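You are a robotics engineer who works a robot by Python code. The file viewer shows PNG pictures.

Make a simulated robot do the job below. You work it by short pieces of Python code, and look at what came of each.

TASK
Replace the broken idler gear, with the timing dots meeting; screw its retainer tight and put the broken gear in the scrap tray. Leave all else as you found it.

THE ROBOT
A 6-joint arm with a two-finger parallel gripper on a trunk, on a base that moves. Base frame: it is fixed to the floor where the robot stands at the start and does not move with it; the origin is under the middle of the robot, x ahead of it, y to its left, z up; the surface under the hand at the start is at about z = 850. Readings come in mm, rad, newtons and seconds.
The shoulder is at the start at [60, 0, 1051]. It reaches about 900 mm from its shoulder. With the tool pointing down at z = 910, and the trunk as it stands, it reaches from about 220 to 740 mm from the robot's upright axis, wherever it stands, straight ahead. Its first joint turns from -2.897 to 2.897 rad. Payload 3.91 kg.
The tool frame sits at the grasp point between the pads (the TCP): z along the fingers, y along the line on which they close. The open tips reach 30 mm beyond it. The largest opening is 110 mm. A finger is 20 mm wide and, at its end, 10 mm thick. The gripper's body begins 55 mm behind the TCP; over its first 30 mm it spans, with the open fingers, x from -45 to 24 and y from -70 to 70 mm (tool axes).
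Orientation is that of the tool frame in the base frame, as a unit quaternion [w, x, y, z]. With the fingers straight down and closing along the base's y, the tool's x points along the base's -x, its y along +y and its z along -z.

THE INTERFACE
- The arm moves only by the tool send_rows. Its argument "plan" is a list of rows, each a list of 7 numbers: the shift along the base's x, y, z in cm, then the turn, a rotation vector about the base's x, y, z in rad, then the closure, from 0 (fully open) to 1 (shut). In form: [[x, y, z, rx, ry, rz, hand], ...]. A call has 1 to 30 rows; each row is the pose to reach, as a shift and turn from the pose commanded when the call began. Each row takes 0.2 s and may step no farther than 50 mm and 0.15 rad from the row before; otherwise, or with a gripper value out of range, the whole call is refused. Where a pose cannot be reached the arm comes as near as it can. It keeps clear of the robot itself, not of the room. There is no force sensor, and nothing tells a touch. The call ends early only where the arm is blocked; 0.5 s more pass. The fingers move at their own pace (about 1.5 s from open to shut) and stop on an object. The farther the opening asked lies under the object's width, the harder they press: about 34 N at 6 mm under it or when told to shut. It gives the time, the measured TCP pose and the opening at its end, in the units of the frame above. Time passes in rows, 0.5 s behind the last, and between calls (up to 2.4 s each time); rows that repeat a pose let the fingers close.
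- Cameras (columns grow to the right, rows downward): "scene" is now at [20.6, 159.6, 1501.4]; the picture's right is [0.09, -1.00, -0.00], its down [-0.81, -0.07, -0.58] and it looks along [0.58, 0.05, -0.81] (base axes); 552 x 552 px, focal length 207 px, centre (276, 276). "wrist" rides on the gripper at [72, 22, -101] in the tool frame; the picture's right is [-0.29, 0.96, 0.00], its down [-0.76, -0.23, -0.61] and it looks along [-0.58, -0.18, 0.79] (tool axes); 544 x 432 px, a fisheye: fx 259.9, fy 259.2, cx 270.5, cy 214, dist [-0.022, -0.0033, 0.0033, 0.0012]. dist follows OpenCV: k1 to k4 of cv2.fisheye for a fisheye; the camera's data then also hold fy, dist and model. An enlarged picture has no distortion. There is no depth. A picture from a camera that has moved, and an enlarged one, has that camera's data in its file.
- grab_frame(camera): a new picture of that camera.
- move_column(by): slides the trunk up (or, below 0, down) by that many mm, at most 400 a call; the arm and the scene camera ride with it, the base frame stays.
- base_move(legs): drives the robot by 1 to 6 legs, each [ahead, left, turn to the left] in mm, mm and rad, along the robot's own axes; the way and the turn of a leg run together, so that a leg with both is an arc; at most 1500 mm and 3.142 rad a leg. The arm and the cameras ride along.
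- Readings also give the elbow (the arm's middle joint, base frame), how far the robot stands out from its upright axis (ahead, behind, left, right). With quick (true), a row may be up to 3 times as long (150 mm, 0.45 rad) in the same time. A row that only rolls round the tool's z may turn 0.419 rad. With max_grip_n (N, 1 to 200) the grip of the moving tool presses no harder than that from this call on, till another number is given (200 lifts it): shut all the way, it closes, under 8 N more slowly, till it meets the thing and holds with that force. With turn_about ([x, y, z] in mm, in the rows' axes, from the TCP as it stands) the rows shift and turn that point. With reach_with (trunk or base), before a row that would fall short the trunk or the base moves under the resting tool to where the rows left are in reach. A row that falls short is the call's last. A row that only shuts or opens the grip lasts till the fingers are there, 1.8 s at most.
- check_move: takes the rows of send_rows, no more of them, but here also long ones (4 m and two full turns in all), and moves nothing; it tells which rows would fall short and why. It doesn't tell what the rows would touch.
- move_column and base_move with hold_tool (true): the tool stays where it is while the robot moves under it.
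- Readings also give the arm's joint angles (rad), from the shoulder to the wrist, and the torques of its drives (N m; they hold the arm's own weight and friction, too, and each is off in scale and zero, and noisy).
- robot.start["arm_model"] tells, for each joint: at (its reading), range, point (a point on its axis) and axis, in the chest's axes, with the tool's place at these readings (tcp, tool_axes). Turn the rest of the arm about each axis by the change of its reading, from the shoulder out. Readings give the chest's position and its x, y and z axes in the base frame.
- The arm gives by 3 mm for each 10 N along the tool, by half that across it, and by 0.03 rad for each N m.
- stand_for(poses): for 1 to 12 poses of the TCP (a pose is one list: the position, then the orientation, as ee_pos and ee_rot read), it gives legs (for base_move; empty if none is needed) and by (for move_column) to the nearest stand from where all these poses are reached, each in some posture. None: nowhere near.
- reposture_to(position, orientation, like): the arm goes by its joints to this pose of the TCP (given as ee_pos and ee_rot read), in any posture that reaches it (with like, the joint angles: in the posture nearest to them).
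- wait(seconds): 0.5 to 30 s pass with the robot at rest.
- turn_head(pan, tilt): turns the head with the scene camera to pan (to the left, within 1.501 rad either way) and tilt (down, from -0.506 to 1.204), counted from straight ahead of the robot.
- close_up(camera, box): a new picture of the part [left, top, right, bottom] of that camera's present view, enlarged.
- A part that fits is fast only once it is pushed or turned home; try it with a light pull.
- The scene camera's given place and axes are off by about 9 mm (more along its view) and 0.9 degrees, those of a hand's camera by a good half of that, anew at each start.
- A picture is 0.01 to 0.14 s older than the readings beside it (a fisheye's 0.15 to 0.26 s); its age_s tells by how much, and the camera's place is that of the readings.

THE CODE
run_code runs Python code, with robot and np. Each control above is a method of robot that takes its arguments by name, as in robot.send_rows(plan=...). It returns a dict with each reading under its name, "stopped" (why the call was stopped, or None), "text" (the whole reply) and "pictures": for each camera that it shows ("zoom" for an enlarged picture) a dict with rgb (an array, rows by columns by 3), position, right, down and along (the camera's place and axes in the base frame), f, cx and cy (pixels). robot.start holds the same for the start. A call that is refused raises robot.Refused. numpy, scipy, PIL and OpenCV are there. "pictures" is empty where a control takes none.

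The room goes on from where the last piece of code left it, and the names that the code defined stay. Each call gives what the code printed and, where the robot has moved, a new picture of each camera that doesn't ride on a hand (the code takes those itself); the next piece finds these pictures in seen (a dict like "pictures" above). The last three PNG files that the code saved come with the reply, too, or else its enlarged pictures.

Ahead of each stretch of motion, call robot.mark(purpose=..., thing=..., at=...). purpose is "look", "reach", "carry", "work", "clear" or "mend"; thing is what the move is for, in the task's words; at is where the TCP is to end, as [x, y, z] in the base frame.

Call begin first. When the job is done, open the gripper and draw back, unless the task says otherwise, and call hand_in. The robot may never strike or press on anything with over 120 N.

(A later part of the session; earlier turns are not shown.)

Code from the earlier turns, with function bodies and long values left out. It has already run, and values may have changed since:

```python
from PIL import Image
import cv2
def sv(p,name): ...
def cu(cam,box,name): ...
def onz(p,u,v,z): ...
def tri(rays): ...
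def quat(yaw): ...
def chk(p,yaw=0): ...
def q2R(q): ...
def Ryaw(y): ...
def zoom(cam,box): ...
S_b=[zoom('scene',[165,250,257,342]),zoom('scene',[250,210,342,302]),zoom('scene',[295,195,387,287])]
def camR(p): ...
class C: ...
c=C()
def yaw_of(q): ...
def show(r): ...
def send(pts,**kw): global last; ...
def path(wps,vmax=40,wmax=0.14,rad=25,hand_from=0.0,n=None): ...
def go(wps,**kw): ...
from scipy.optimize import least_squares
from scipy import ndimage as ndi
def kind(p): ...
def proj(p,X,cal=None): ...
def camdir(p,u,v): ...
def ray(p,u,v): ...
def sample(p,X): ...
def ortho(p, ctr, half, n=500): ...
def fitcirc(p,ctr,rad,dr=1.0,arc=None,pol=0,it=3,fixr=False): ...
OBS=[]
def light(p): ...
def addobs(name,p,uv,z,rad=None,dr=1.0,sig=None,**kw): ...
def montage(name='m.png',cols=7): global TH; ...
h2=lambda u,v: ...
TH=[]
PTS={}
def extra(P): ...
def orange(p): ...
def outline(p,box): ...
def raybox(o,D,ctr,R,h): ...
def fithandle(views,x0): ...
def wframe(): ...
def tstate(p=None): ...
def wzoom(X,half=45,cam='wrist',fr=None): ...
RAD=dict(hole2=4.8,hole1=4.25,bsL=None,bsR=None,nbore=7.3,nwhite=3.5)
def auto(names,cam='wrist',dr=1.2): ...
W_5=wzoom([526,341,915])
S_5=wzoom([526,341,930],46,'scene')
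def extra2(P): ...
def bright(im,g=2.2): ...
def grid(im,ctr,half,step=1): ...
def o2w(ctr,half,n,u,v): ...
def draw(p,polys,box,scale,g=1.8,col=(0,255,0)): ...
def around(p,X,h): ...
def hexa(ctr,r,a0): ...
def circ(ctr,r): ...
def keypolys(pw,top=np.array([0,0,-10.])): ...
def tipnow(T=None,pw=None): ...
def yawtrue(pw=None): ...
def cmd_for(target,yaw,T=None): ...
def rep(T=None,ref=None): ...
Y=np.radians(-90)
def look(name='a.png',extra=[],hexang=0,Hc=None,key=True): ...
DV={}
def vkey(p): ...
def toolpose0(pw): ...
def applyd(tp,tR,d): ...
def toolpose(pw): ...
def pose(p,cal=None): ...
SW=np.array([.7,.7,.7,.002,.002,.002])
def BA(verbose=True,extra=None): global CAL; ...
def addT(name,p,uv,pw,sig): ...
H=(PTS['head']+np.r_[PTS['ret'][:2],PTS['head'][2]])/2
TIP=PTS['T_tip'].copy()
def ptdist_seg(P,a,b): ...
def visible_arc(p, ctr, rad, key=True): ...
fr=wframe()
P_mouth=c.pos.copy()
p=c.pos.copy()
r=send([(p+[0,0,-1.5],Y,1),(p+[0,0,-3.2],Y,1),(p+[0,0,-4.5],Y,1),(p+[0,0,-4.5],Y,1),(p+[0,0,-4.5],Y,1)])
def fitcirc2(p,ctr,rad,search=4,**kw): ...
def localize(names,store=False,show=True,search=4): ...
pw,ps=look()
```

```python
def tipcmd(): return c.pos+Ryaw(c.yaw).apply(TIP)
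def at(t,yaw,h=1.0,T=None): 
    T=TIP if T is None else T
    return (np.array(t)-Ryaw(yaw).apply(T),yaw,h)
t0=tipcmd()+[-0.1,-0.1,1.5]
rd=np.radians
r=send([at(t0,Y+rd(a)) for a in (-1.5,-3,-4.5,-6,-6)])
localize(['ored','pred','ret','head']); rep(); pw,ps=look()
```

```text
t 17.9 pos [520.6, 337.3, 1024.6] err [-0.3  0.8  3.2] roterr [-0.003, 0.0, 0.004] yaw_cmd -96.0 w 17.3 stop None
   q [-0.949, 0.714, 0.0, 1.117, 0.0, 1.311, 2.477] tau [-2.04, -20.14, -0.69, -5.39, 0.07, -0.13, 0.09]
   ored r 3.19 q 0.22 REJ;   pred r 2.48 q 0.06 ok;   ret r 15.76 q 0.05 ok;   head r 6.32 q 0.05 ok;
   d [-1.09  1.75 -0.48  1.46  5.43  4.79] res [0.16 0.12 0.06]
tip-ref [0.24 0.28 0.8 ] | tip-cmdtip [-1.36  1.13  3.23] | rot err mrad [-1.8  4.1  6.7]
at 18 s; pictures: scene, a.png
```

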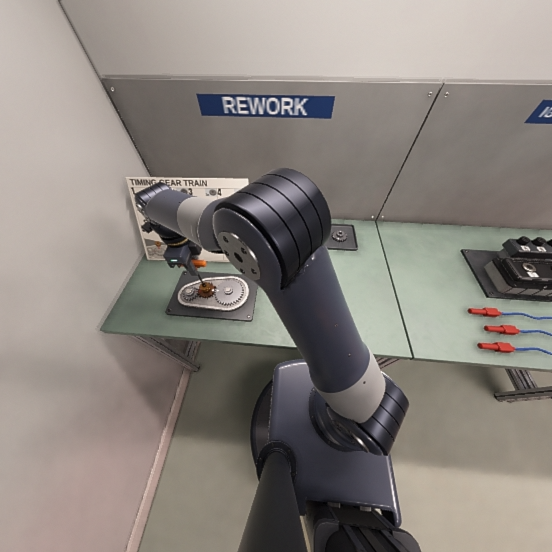

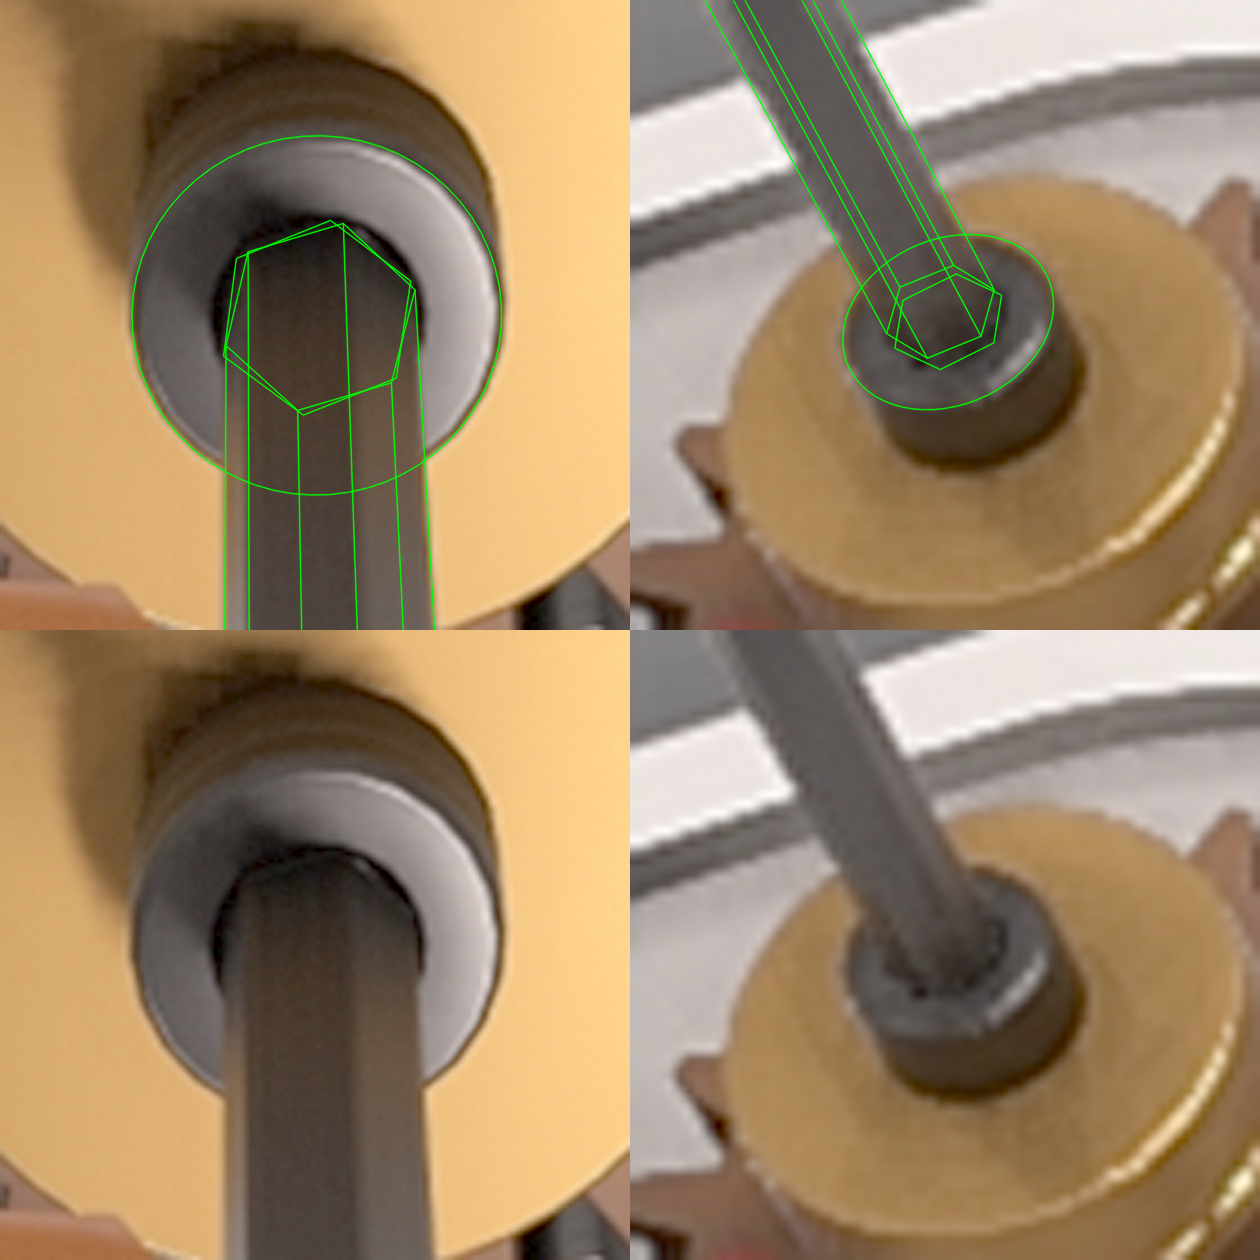

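```python
t0=t0+[-0.4,-0.1,0]
r=send([at(t0,Y+rd(a)) for a in (-3,-1,1,3,5,7,9,11,11,11)])
localize(['ored','pred','ret','head']); rep(); pw,ps=look()
```

```text
t 20.0 pos [520.4, 336.8, 1024.5] err [-0.4  0.5  3.1] roterr [0.004, -0.001, -0.002] yaw_cmd -79.0 w 17.3 stop None
   q [-0.948, 0.709, 0.0, 1.124, 0.0, 1.302, 2.185] tau [-1.06, -19.9, -0.11, -5.98, -0.08, -0.19, -0.01]
   ored r 3.32 q 0.24 REJ;   pred r 2.43 q 0.08 ok;   ret r 15.66 q 0.05 ok;   head r 6.28 q 0.06 ok;
   d [ 0.99  2.35 -0.12  1.8  -0.74 -0.13] res [0.02 0.05 0.06]
tip-ref [0.21 0.14 0.17] | tip-cmdtip [-0.99  1.08  2.59] | rot err mrad [ 3.  -3.8 -4.4]
at 20 s; pictures: scene, a.png
```

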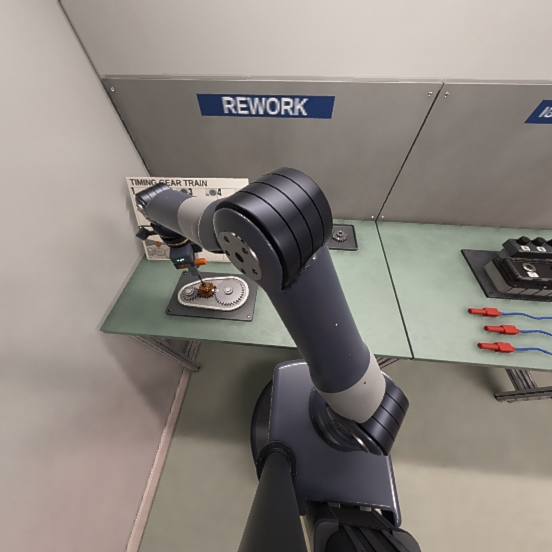

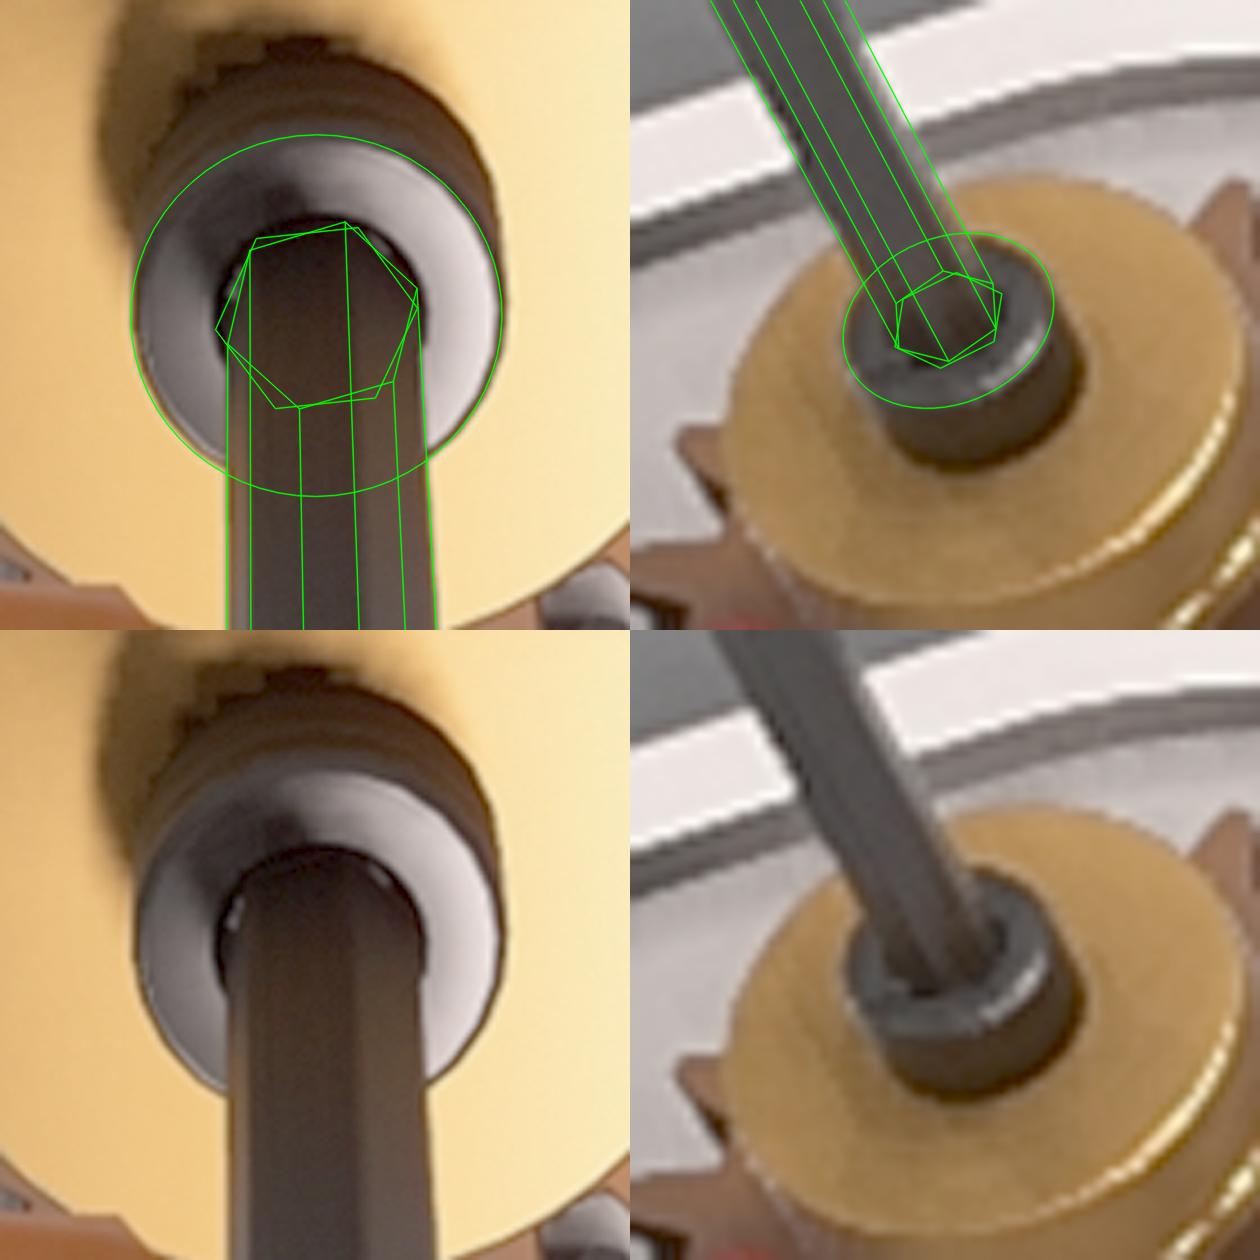

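```python
def avgzoom(X,n=4,cam='wrist',half=45):
    ps_=[wzoom(X,half,cam) for i in range(n)]
    p=dict(ps_[0]); p['rgb']=np.mean([q['rgb'] for q in ps_],0).astype(np.float32); return p
def ortho_f(p,ctr,half,n=600,gain=None,g=1.0):
    t=(np.arange(n)+.5)/n*2*half-half
    X=np.zeros((n,n,3)); X[...,0]=ctr[0]-t[:,None]; X[...,1]=ctr[1]-t[None,:]; X[...,2]=ctr[2]
    I=np.clip(sample(p,X),0,255)
    return (255*np.clip(I*(gain or 1)/255,0,1)**(1/g)).astype(np.uint8)
def odraw(im,ctr,half,polys,col=(0,255,0)):
    n=im.shape[0]; im=im.copy()
    for P in polys:
        P=np.asarray(P); uv=np.c_[(ctr[1]-P[:,1]+half),(ctr[0]-P[:,0]+half)]*n/(2*half)-.5
        cv2.polylines(im,[(uv*16).astype(np.int32)],False,col,1,cv2.LINE_AA,4)
    return im
pa=avgzoom(H,4,half=20)
a=ortho_f(pa,H,7,600,2.5,1.5); b=ortho_f(W_5,H,7,600,2.0,1.2)
Image.fromarray(np.vstack([np.hstack([a,b]),np.hstack([odraw(a,H,7,[circ(H,3.7),circ(H,6.3)]),odraw(b,H,7,[hexa(H,3.5,0),circ(H,6.3)])])])).save('a.png')
sa=ortho_f(S_b[0],H,7,600,2,1.2); sb_=ortho_f(S_5,H,7,600,2,1.2)
Image.fromarray(np.hstack([sa,sb_])).save('b.png')
```

```text
at 20 s; pictures: a.png, b.png
```

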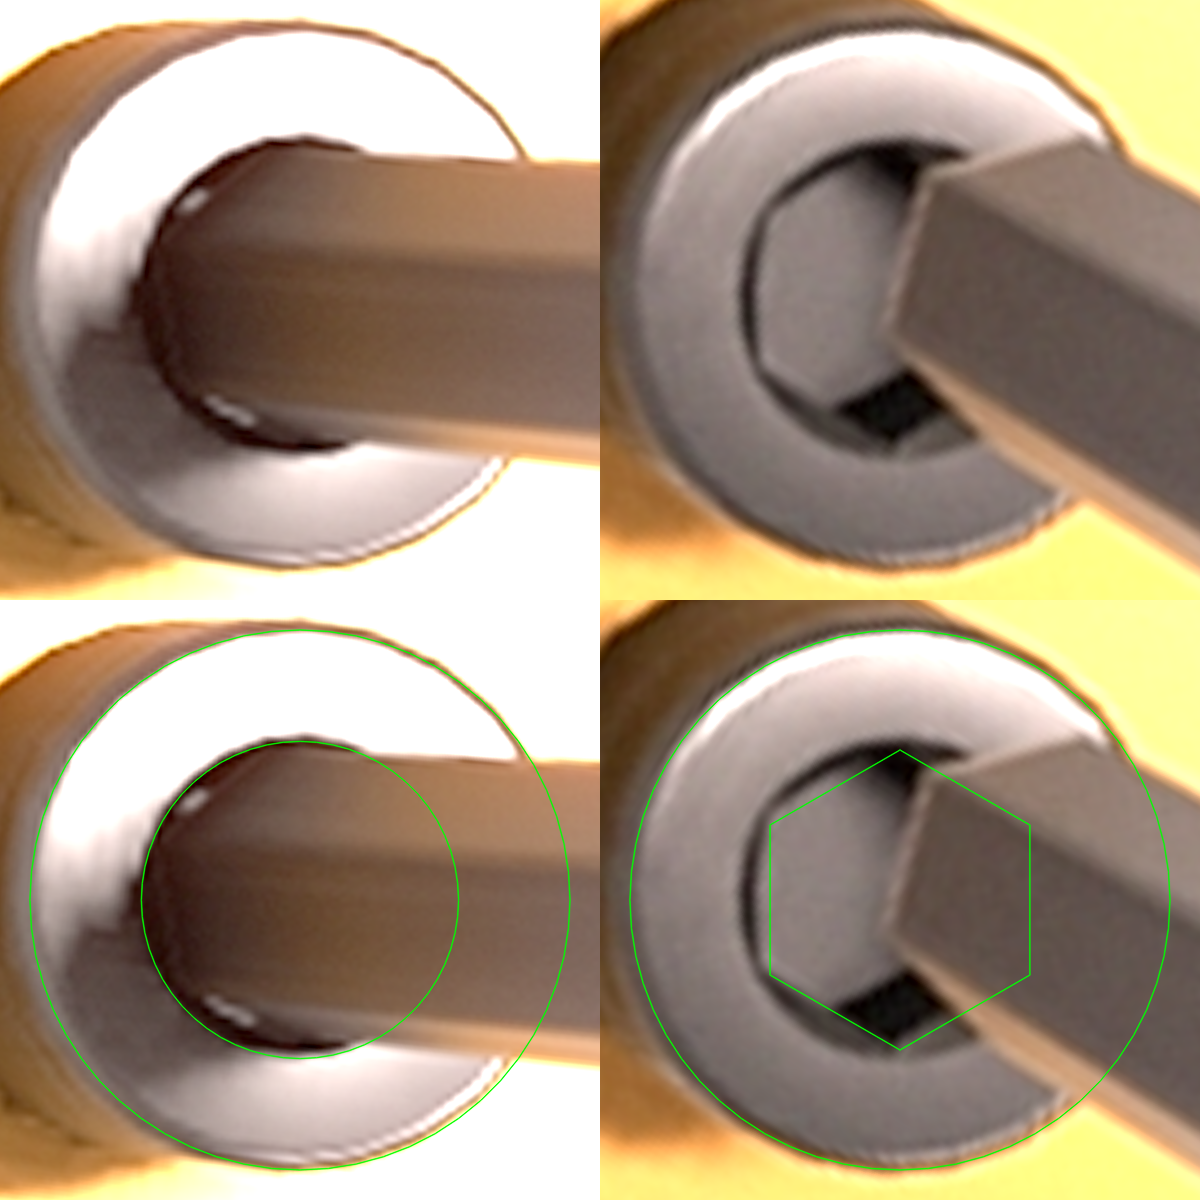

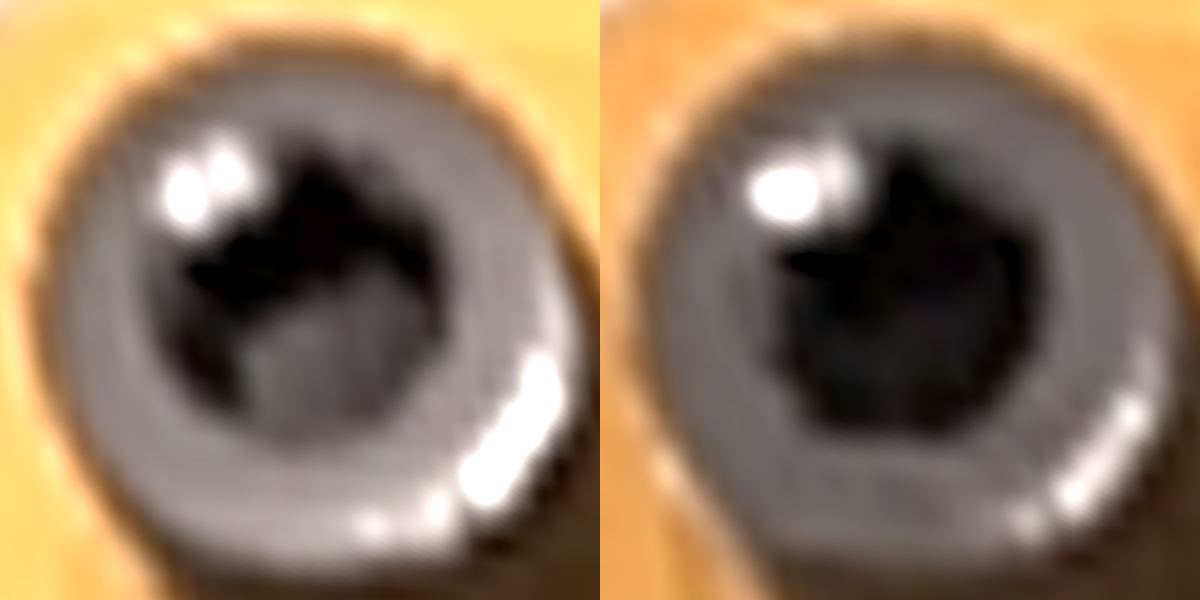

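```python
t1=t0+[-0.7,-0.2,0]
angs=np.arange(13.5,39,2.5)
r=send([at(t0+(t1-t0)*min(1,(i+1)/5),Y+rd(a)) for i,a in enumerate(angs)]+[at(t1,Y+rd(angs[-1]))]*2)
t0=t1
localize(['pred','ret','head']); rep(); pw,ps=look()
```

```text
t 22.9 pos [519.3, 338.8, 1020.9] err [-1.3  2.5 -0.5] roterr [-0.001, -0.002, 0.001] yaw_cmd -51.5 w 17.3 stop None
   q [-0.949, 0.714, 0.0, 1.126, -0.002, 1.3, 1.703] tau [-1.94, -25.0, -0.32, -7.2, 0.04, 0.21, -0.03]
   pred r 2.31 q 0.11 REJ;   ret r 15.61 q 0.03 ok;   head r 6.33 q 0.08 ok;
   d [ 1.45 -0.31  0.12 -0.63 -1.62 -0.02] res [0.22 0.19]
tip-ref [-0.15  0.33 -2.35] | tip-cmdtip [-0.65  1.47  0.07] | rot err mrad [ 0.  -4.3 -1.4]
at 23 s; pictures: scene, a.png
```

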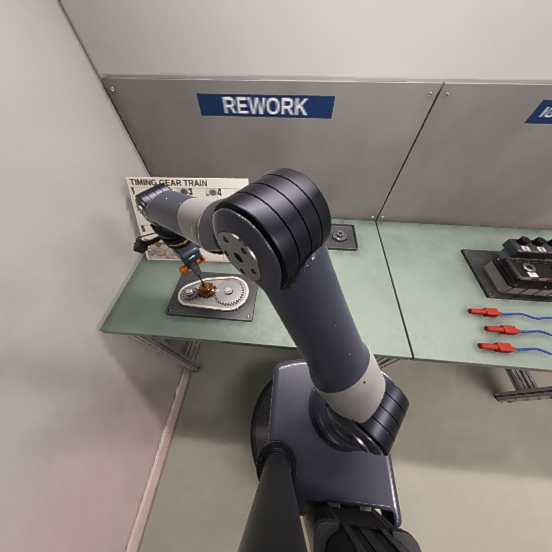

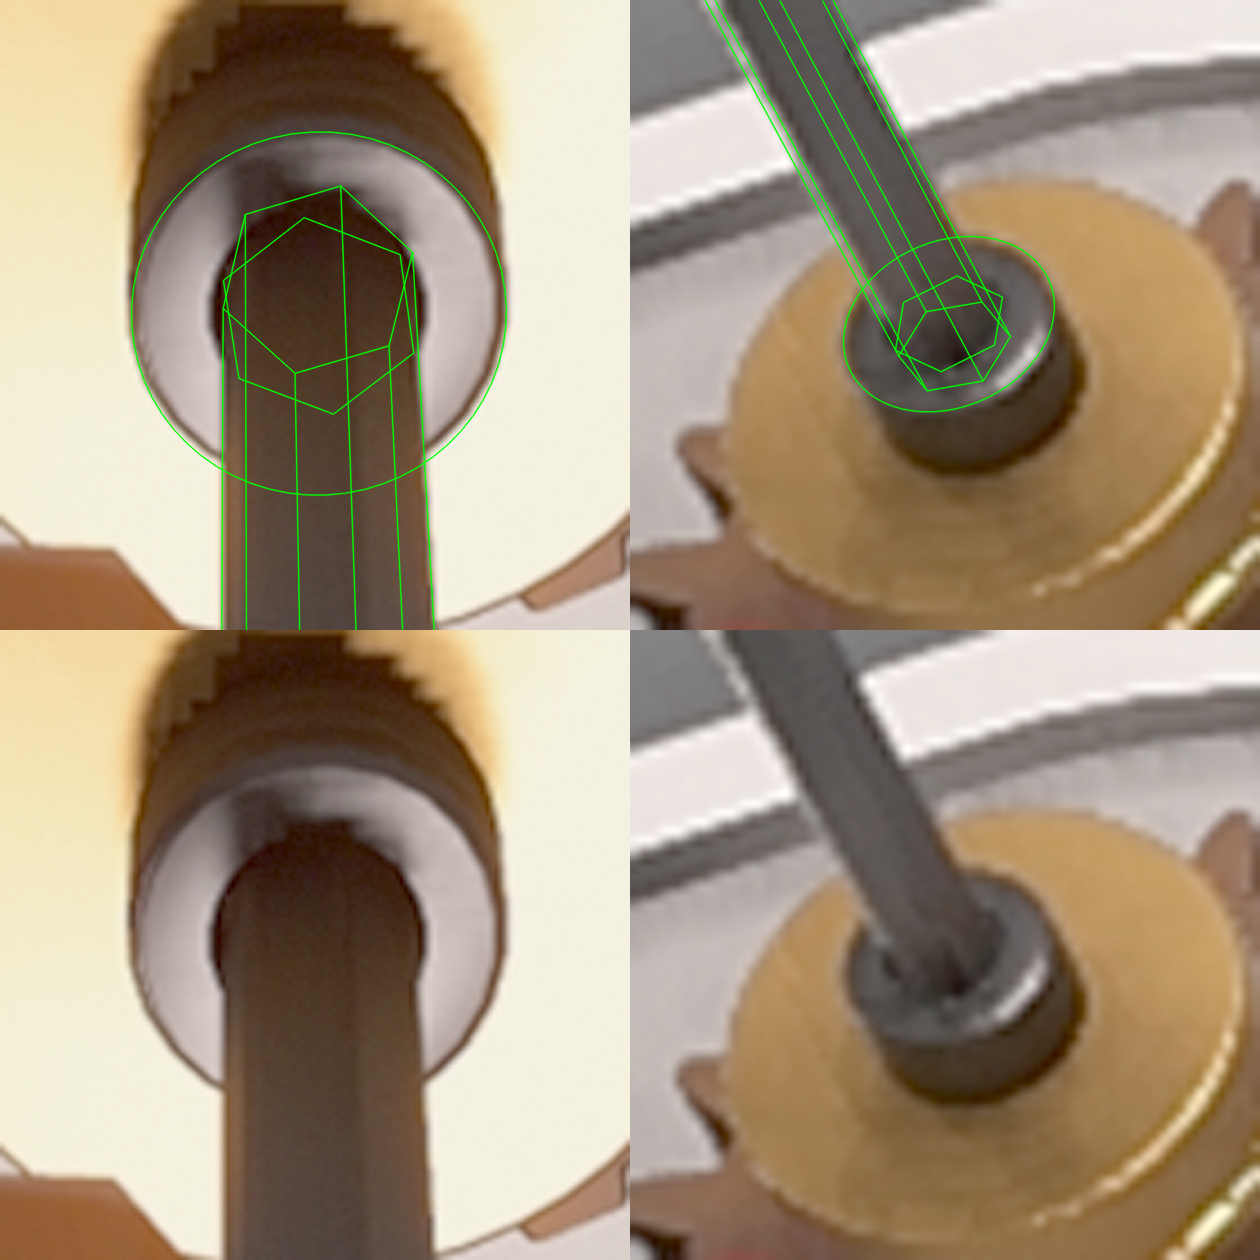

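```python
robot.mark(purpose='work',thing='retainer screw: loosen',at=[520,338,1020])
t1=t0+[0.3,-0.1,-2.6]; y0=c.yaw
r=send([at((t0+t1)/2,y0),at(t1,y0)]+[at(t1,y0+rd(a)) for a in (4,9,14,18,18,18)])
t0=t1
localize(['pred','ret','head']); rep(); pw,ps=look()
```

```text
t 24.6 pos [519.5, 338.3, 1020.8] err [-1.7  1.9  2. ] roterr [0.006, -0.002, -0.006] yaw_cmd -33.5 w 17.3 stop None
   q [-0.946, 0.712, 0.0, 1.127, 0.003, 1.295, 1.391] tau [-0.13, -20.32, -0.38, -5.18, -0.18, 0.11, -0.11]
   pred r 2.45 q 0.03 ok;   ret r 15.62 q 0.03 ok;   head r 6.30 q 0.06 ok;
   d [-0.32 -0.28 -0.46 -0.15 -1.55 -1.72] res [0.07 0.09 0.22]
tip-ref [ 0.05 -0.03 -3.37] | tip-cmdtip [-0.75  1.21  1.65] | rot err mrad [ 6.3 -4.8 -6.3]
at 25 s; pictures: scene, a.png
```

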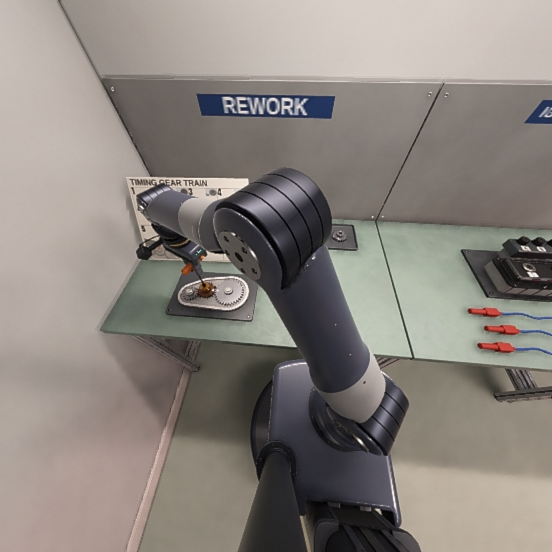

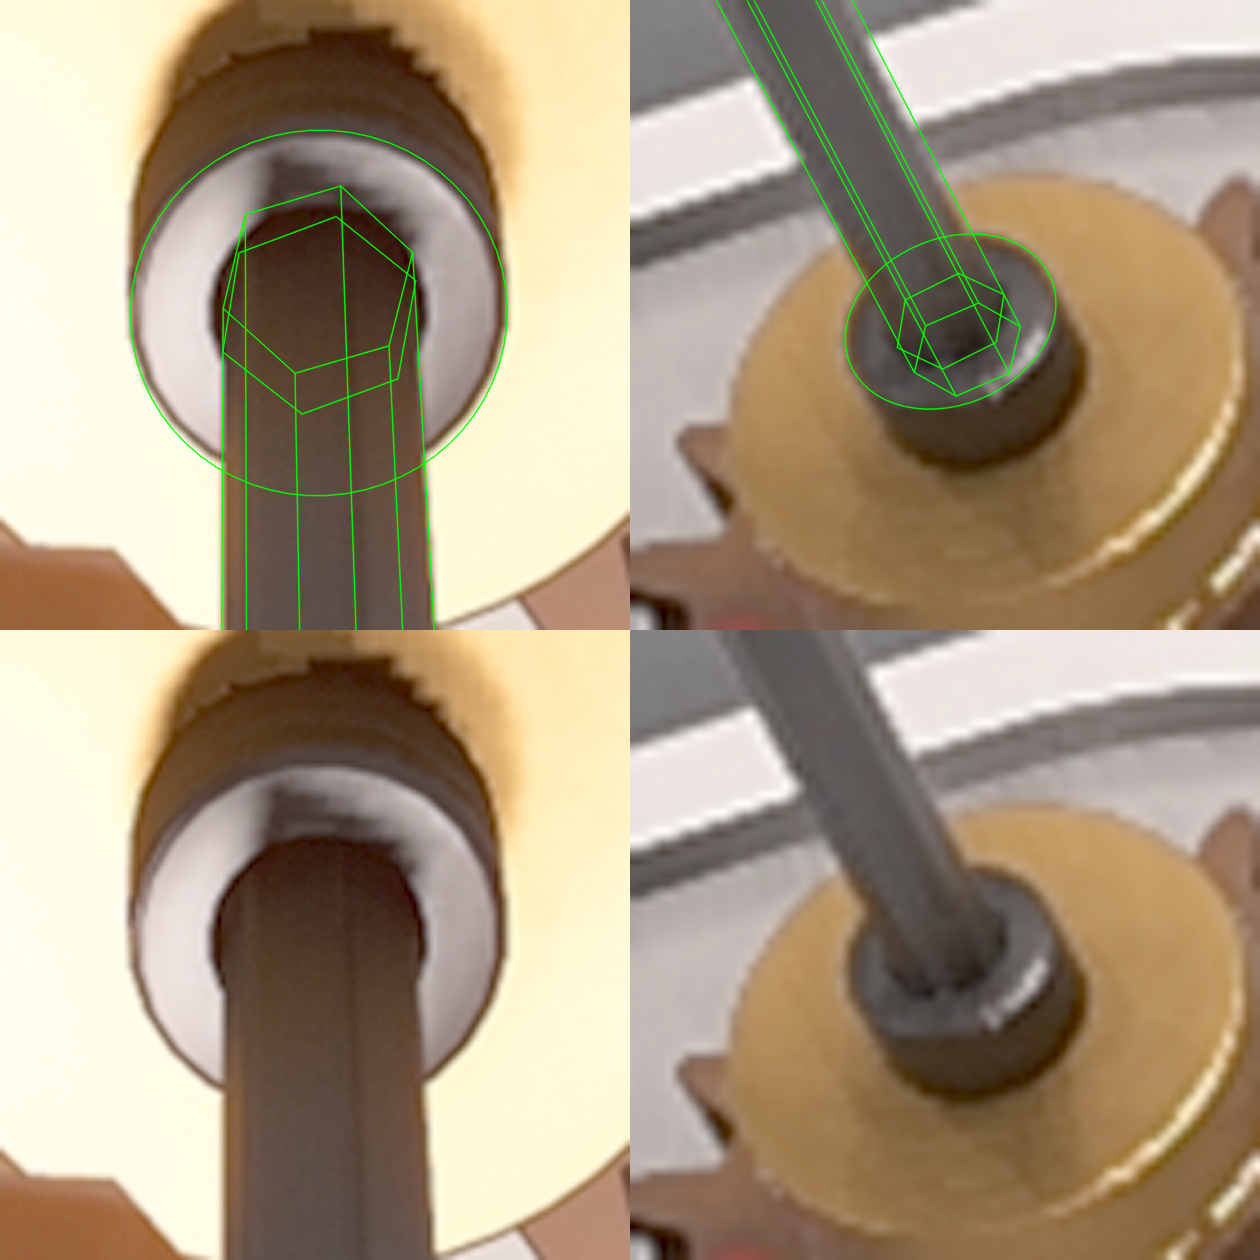

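```python
def turn(t_end,y_end,step=0.14,settle=2,h=1.0,T=None,**kw):
    T=TIP if T is None else T
    ta=c.pos+Ryaw(c.yaw).apply(T); ya=c.yaw
    n=int(np.ceil(abs(y_end-ya)/step))
    pts=[at(ta+(np.array(t_end)-ta)*(i+1)/n,ya+(y_end-ya)*(i+1)/n,h,T) for i in range(n)]
    pts+=[pts[-1]]*settle
    for i in range(0,len(pts),30):
        r=send(pts[i:i+30],**kw)
        if r['stopped']: break
    return r
t1=t0+[0,0,1.3]
r=turn(t1,rd(80)); t0=t1
localize(['ret','pred','bwhite','owhite']); rep(); pw,ps=look()
Image.fromarray(wzoom(H)['rgb']).save('b.png')
```

```text
t 28.1 pos [519.8, 337.7, 1021.0] err [-1.1 -0.5  0.9] roterr [-0.002, -0.004, 0.0] yaw_cmd 80.0 w 17.3 stop None
   q [-0.953, 0.716, 0.0, 1.124, -0.005, 1.299, -0.59] tau [-1.88, -22.7, -0.3, -6.68, 0.21, 0.34, 0.06]
   ret r 15.84 q 0.02 ok;   pred r 2.50 q 0.02 ok;   bwhite r 3.27 q 0.03 ok;   owhite r 3.40 q 0.02 ok;
   d [ 2.3   1.73  0.14  1.63  0.8  -3.69] res [0.2  0.02 0.09 0.05]
tip-ref [ 0.   -0.21 -2.86] | tip-cmdtip [-0.8   1.04  0.87] | rot err mrad [-0.9 -4.4 -0.6]
at 28 s; pictures: scene, a.png, b.png
```

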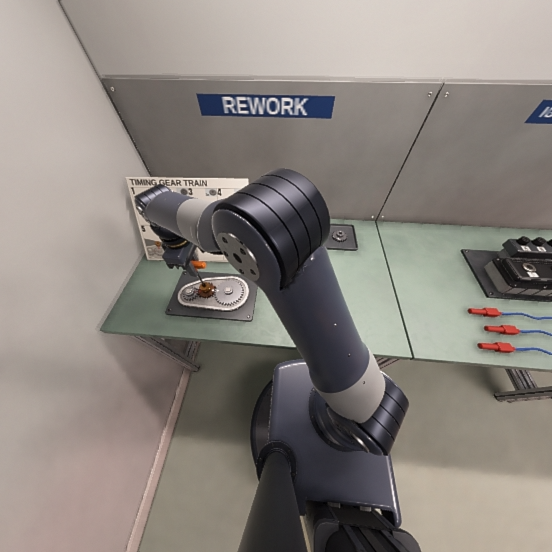

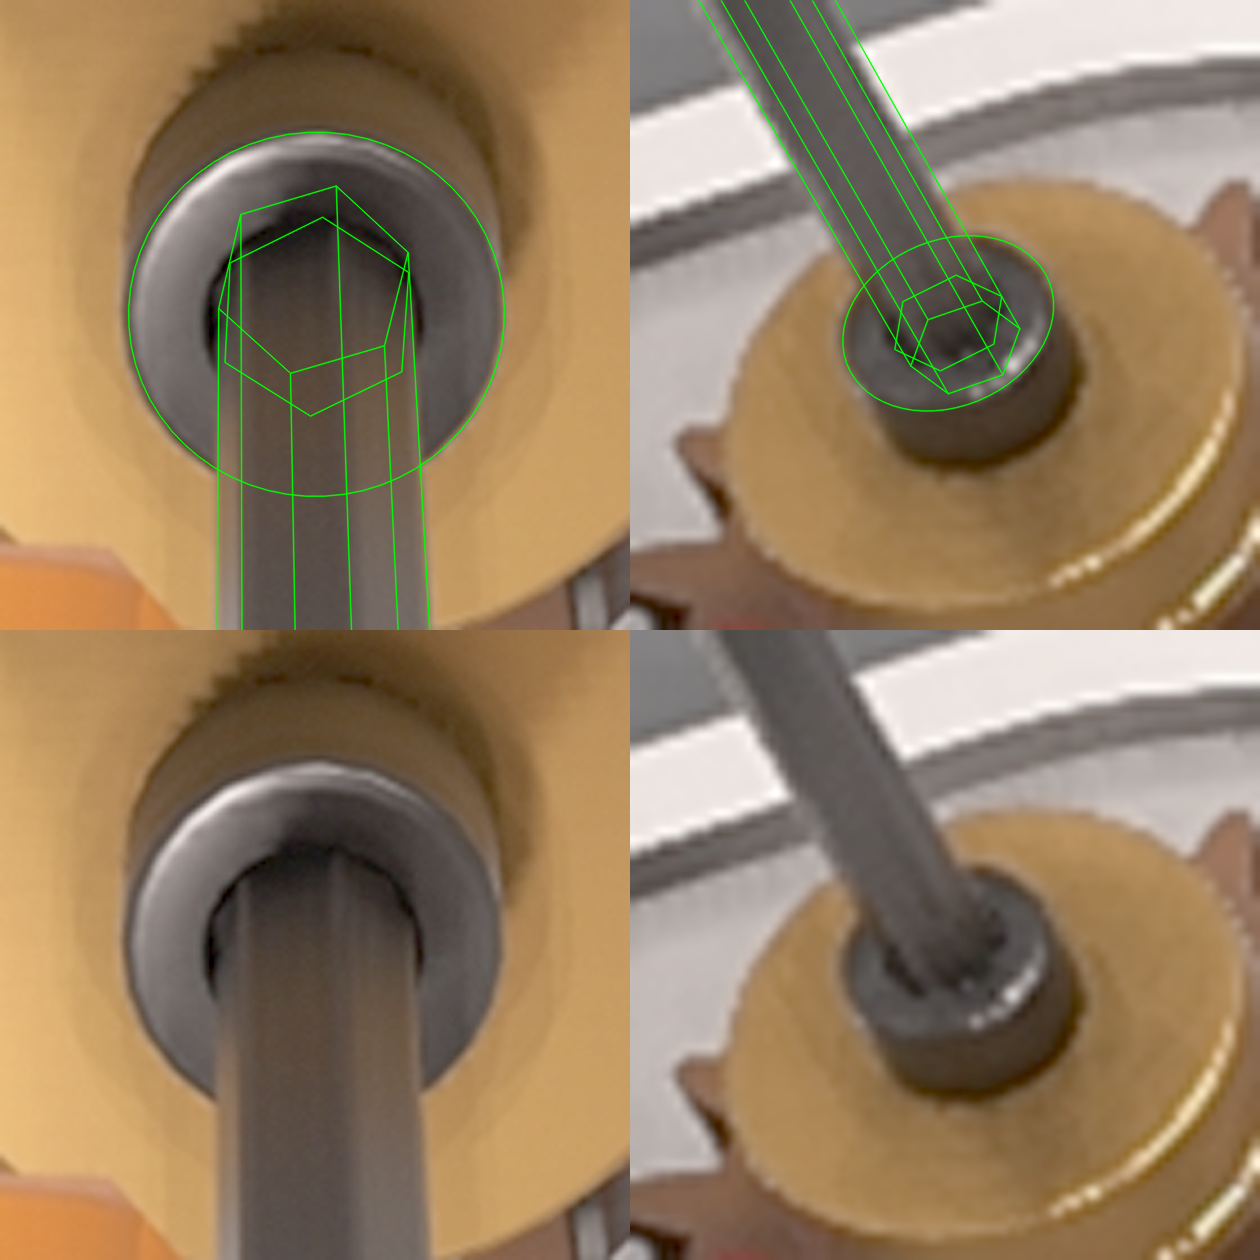

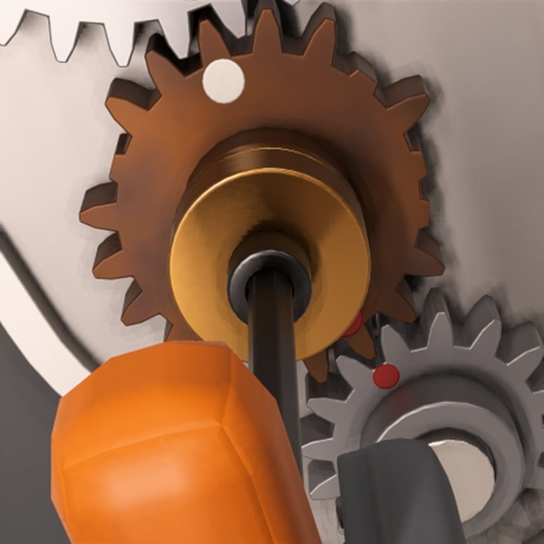

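```python
SW=np.array([1.0,1.0,.6,.002,.002,.002])
localize(['pred','bwhite','owhite','ret'],store=True,show=False)
t1=t0+[0,0,0.6]
r=turn(t1,rd(212)); t0=t1
localize(['ret','pred','bwhite','owhite','ored'],store=True); rep(); pw,ps=look()
Image.fromarray(wzoom(H)['rgb']).save('b.png')
```

```text
t 32.0 pos [517.6, 338.8, 1021.6] err [-1.8  2.   0.9] roterr [0.001, -0.002, 0.001] yaw_cmd 212.0 w 17.3 stop None
   q [-0.951, 0.712, 0.0, 1.129, -0.002, 1.297, -2.896] tau [-2.49, -22.45, -0.31, -6.11, 0.31, 0.45, 0.11]
   ret r 15.95 q 0.05 ok;   pred r 2.51 q 0.02 ok;   bwhite r 3.35 q 0.02 ok;   owhite r 3.38 q 0.03 ok;   ored r 3.18 q 0.02 ok;
   d [-0.28  1.94 -0.58  1.09  1.65 -0.31] res [0.1  0.05 0.05 0.03 0.05]
tip-ref [ 0.28 -0.02 -2.68] | tip-cmdtip [-0.52  1.23  0.44] | rot err mrad [ 0.  -1.4 -0.4]
at 32 s; pictures: scene, a.png, b.png
```

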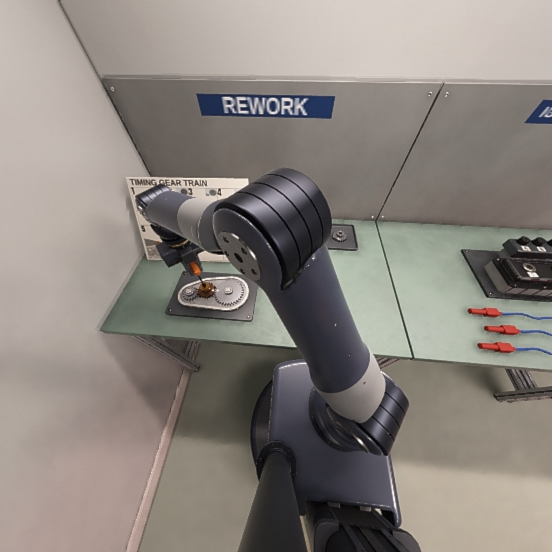

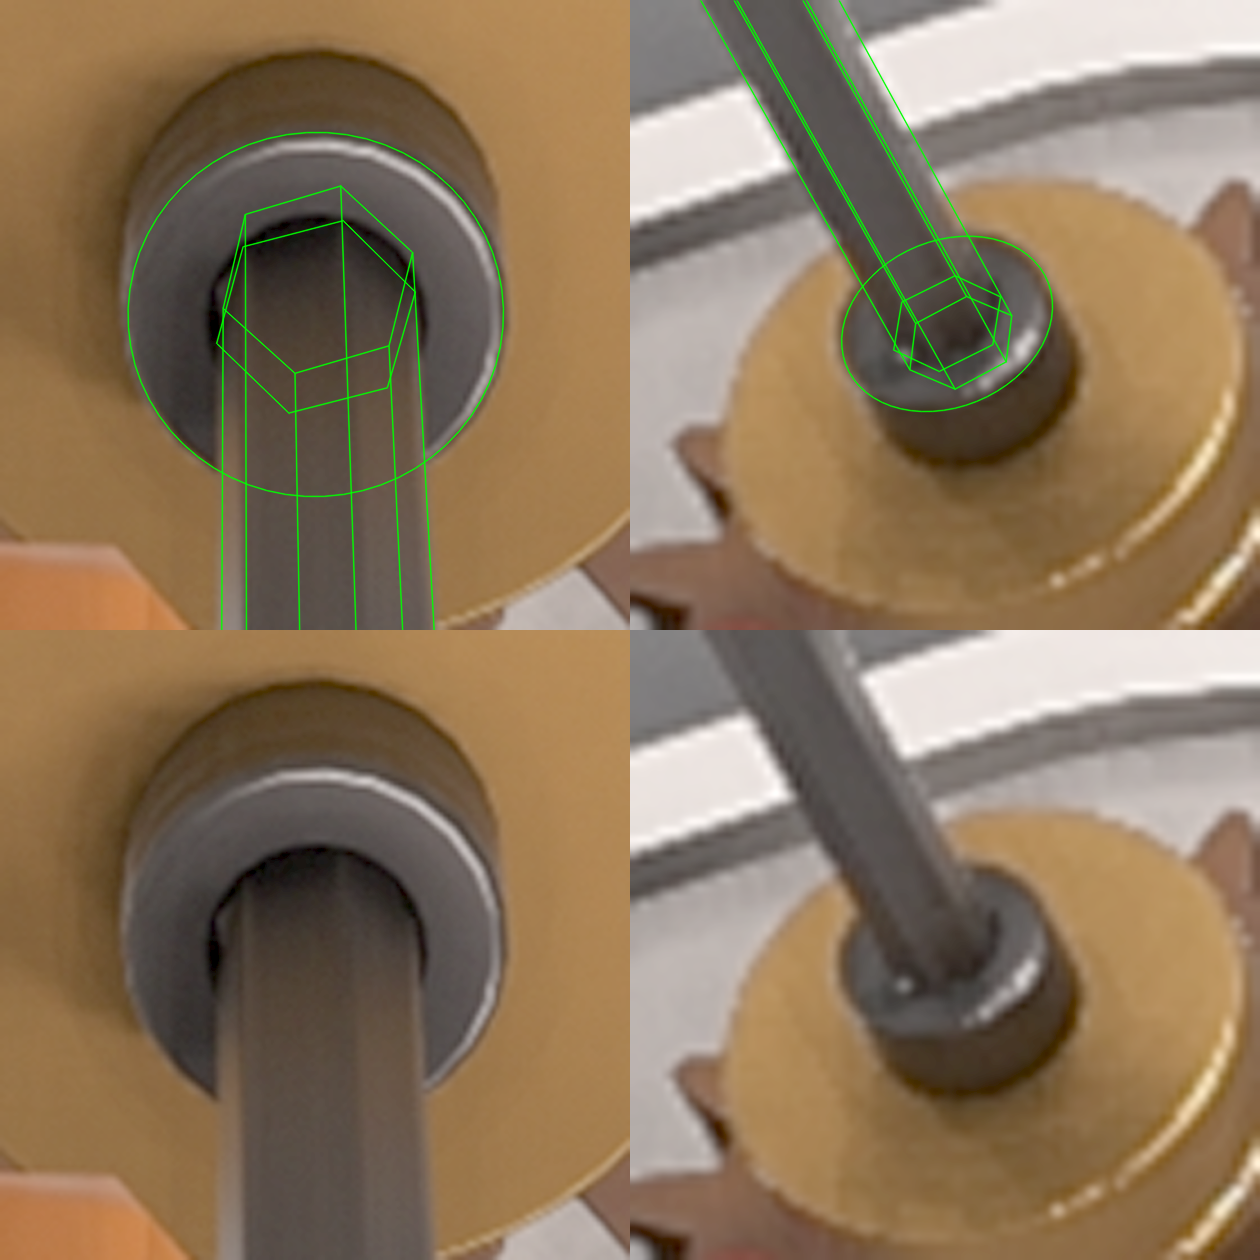

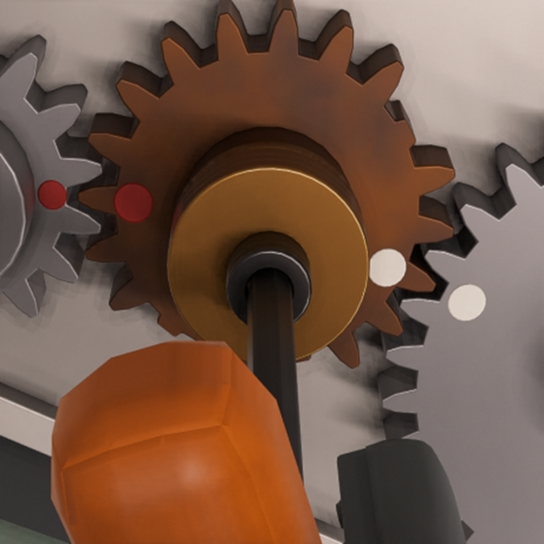

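```python
# early wrist views may have been slightly stale: fine, their poses float
def extra3(P):
    return extra2(P)
H_old=H.copy(); R_old=PTS['ret'].copy()
def headz(ps,ref,n='head'):
    X,rad,q=fitcirc(ps,ref,6.4,1.0,arc=(-100,-10),fixr=True)
    return X
for nm,p_ in (('S_b',S_b[0]),('S_5',S_5),('now',ps)):
    im=ortho_f(p_,H,12,300); TH.append(odraw(im,H,12,[circ(H,6.4)]))
    print(nm,fitcirc(p_,PTS['ret'],15.9,1.0,fixr=True)[0]-PTS['ret'], fitcirc(p_,H,6.4,1.0,arc=(-60,-10),fixr=True)[0]-H)
montage(cols=3)
OBS[:]=[o for o in OBS if not(o[0]=='ret' and kind(o[1])=='wrist' and o[1]['position'][2]<1127 )]
BA(1,extra3)
H=(PTS['head']+np.r_[PTS['ret'][:2],PTS['head'][2]])/2; TIP=PTS['T_tip'].copy(); print(H,TIP); rep()
```

```text
S_b [0.1  0.02 0.  ] [-0.17 -0.2   0.  ]
S_5 [ 0.06 -0.01  0.  ] [-0.  0.  0.]
now [-0.07  0.13  0.  ] [0.46 0.35 0.  ]
wrist [ -2.19  -5.65  -4.16 -10.43   5.82   2.48] sd [0.36 0.66 0.94 2.77 1.79 1.56] cam in tool [  79.35   21.54 -101.27]
scene [  3.64  -0.25   6.25 -17.77  -7.12   3.43] sd [1.75 2.28 1.53 3.14 2.26 1.73]
T_mm [ -9.85 -55.76  29.99] sd [0.21 0.31 0.8 ] res [0.06 0.06]
T_mp [  9.88 -55.81  29.98] sd [0.22 0.29 0.8 ] res [0.14 0.51]
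T_pm [-9.98 55.72 29.92] sd [0.24 0.31 0.81] res [0.28 0.28]
T_pp [ 9.9  55.82 29.95] sd [0.22 0.29 0.8 ] res [0.02 0.2 ]
T_s1 [ 23.28 -45.48 -64.13] sd [0.7  0.58 1.02] res [0.03 0.11]
T_s2 [ 23.28 -24.75 -64.13] sd [0.71 0.47 1.02] res [0.01 0.05]
T_tip [  0.59   0.   107.89] sd [0.41 0.22 1.18] res [0.01 0.09 0.1 ]
bsL [578.49  58.78 880.02] sd [0.7  0.63 1.31] res [0.81 0.45 0.32 0.39 0.68 0.44]
bsR [594.28 -52.5  880.36] sd [0.96 0.81 1.54] res [0.37 0.39 0.27 0.55]
bwhite [513.5  298.54 882.8 ] sd [0.52 0.52 1.2 ] res [0.05 0.01 0.06 0.03 0.04 0.02]
head [518.97 337.28 916.03] sd [0.54 0.56 1.18] res [0.02 0.09 0.05 0.02]
hole1 [591.19  37.1  879.14] sd [0.61 0.56 1.17] res [0.15 0.29 0.38 0.12]
hole2 [582.41 -22.53 879.15] sd [0.6  0.62 1.17] res [0.02 0.14 0.14 0.12 0.04 0.02]
nbore [ 770.26 -192.72  876.27] sd [1.14 1.34 1.62] res [0.04 0.07 0.1  0.07 0.38]
nwhite [ 749.9  -181.74  864.75] sd [1.02 1.26 1.61] res [0.01 0.04 0.07 0.05 0.13]
ored [515.29 359.96 882.75] sd [0.56 0.56 1.21] res [0.03 0.08 0.08 0.11 0.02 0.02]
owhite [515.85 314.41 882.81] sd [0.53 0.53 1.2 ] res [0.07 0.03 0.03 0.03 0.02 0.02]
pBR [572.88 171.02 860.69] sd [0.79 0.68 1.4 ] res [0.74 0.73 0.84 0.3  0.09]
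pred [512.96 373.57 882.76] sd [0.57 0.58 1.21] res [0.08 0.18 0.05 0.04 0.08 0.05]
ret [519.18 337.29 908.06] sd [0.54 0.56 1.2 ] res [0.02 0.03 0.09 0.02]
[519.07 337.29 916.03] [  0.59   0.   107.89]
tip-ref [ 0.28 -0.02 -2.51] | tip-cmdtip [-0.53  0.18  0.73] | rot err mrad [-0.4 -2.8  0.4]
at 32 s; pictures: m.png
```

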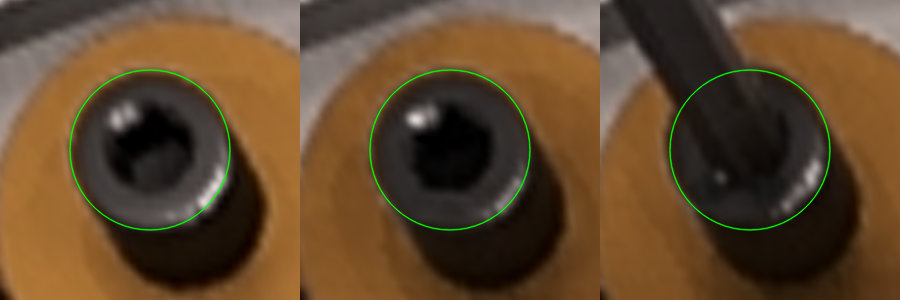

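```python
robot.mark(purpose='carry',thing='hex key back to its block',at=[591,37,962])
OFF=np.array([-1.0,0.1,0.1])   # true minus commanded, free arm
Y=rd(75.1)
def wp(t,yaw,h=1.0,T=None): return at(np.array(t,float)-OFF,yaw,h,T)
ta=tipcmd(); h1=PTS['hole1']
pts=path([at(ta+[0,0,22],rd(212))],vmax=12,n=2)
cp,cy=c.pos.copy(),c.yaw; c.pos=pts[-1][0].copy()
pts+=path([wp([h1[0],h1[1],935],Y),wp(h1+[0,0,4],Y)],rad=35)
c.pos=cp
pts+=[pts[-1]]*2
print(len(pts))
r=send(pts)
RAD.update(hole2=4.85)
pw=wzoom(h1); ps=wzoom(h1,46,'scene')
sv(pw,'b.png'); sv(ps,'d.png')
```

```text
24
t 36.9 pos [591.0, 37.1, 990.8] err [-1.3 -0.5 -0.1] roterr [-0.0, -0.003, 0.005] yaw_cmd 75.1 w 17.3 stop None
   q [-0.332, 0.546, 0.0, 1.504, 0.002, 1.087, -1.127] tau [-0.93, -20.17, -0.55, -6.83, 0.09, -0.03, -0.01]
at 37 s; pictures: scene, b.png, d.png
```

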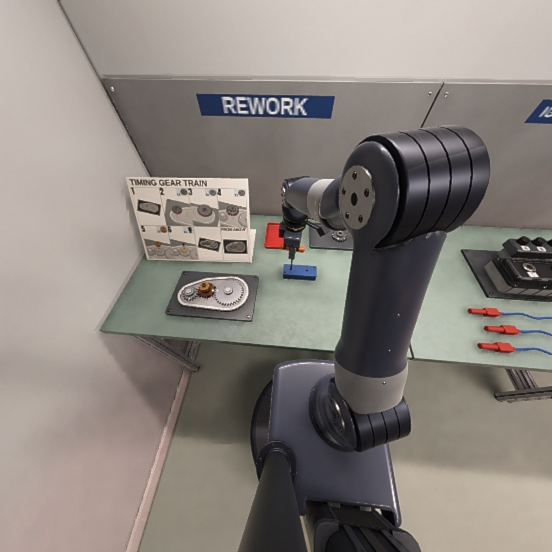

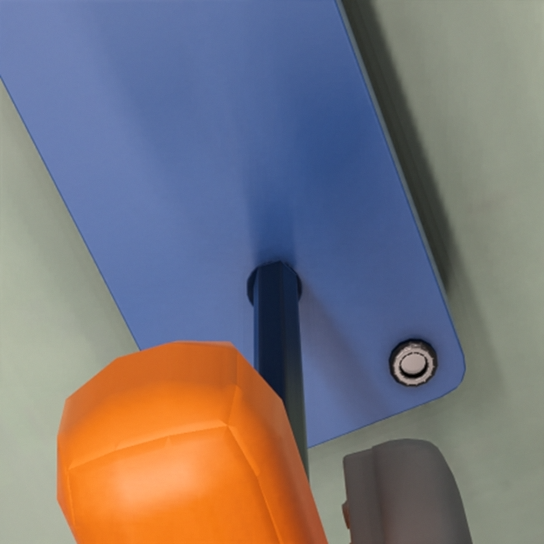

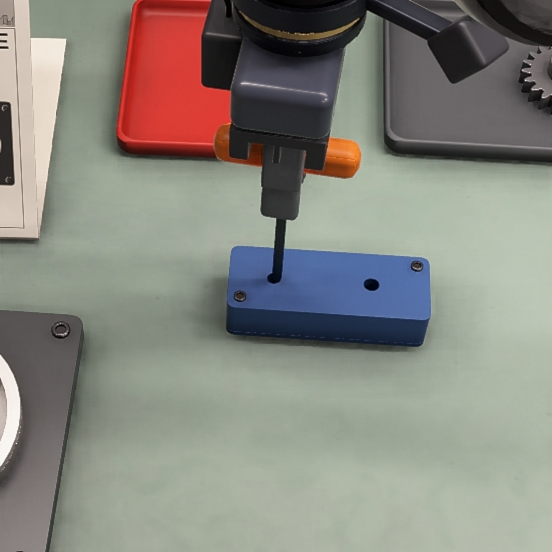

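```python
localize(['hole2','hole1'],store=False); rep(ref=h1)
X,rad,q=fitcirc(pw,onz(pw,275,289,h1[2]),4.25,0.6,fixr=True); print(X-h1,q)
P=keypolys(pw)+[circ(h1,4.25)]
Image.fromarray(np.hstack([draw(pw,P,around(pw,h1,70),4.5),draw(ps,P,around(ps,h1,35),9)])).save('a.png')
```

```text
hole2 r 4.96 q 0.03 ok;   hole1 r 4.39 q 0.07 ok;
   d [ 0.04 -0.16  0.24 -0.32  0.02  2.5 ] res [0.06 0.06]
tip-ref [-1.43 -2.15  3.83] | tip-cmdtip [-2.43 -2.05 -0.07] | rot err mrad [ 2.2 -1.3  3.9]
[-0.02 -0.13  0.  ] 0.12253796178655296
at 37 s; pictures: a.png
```

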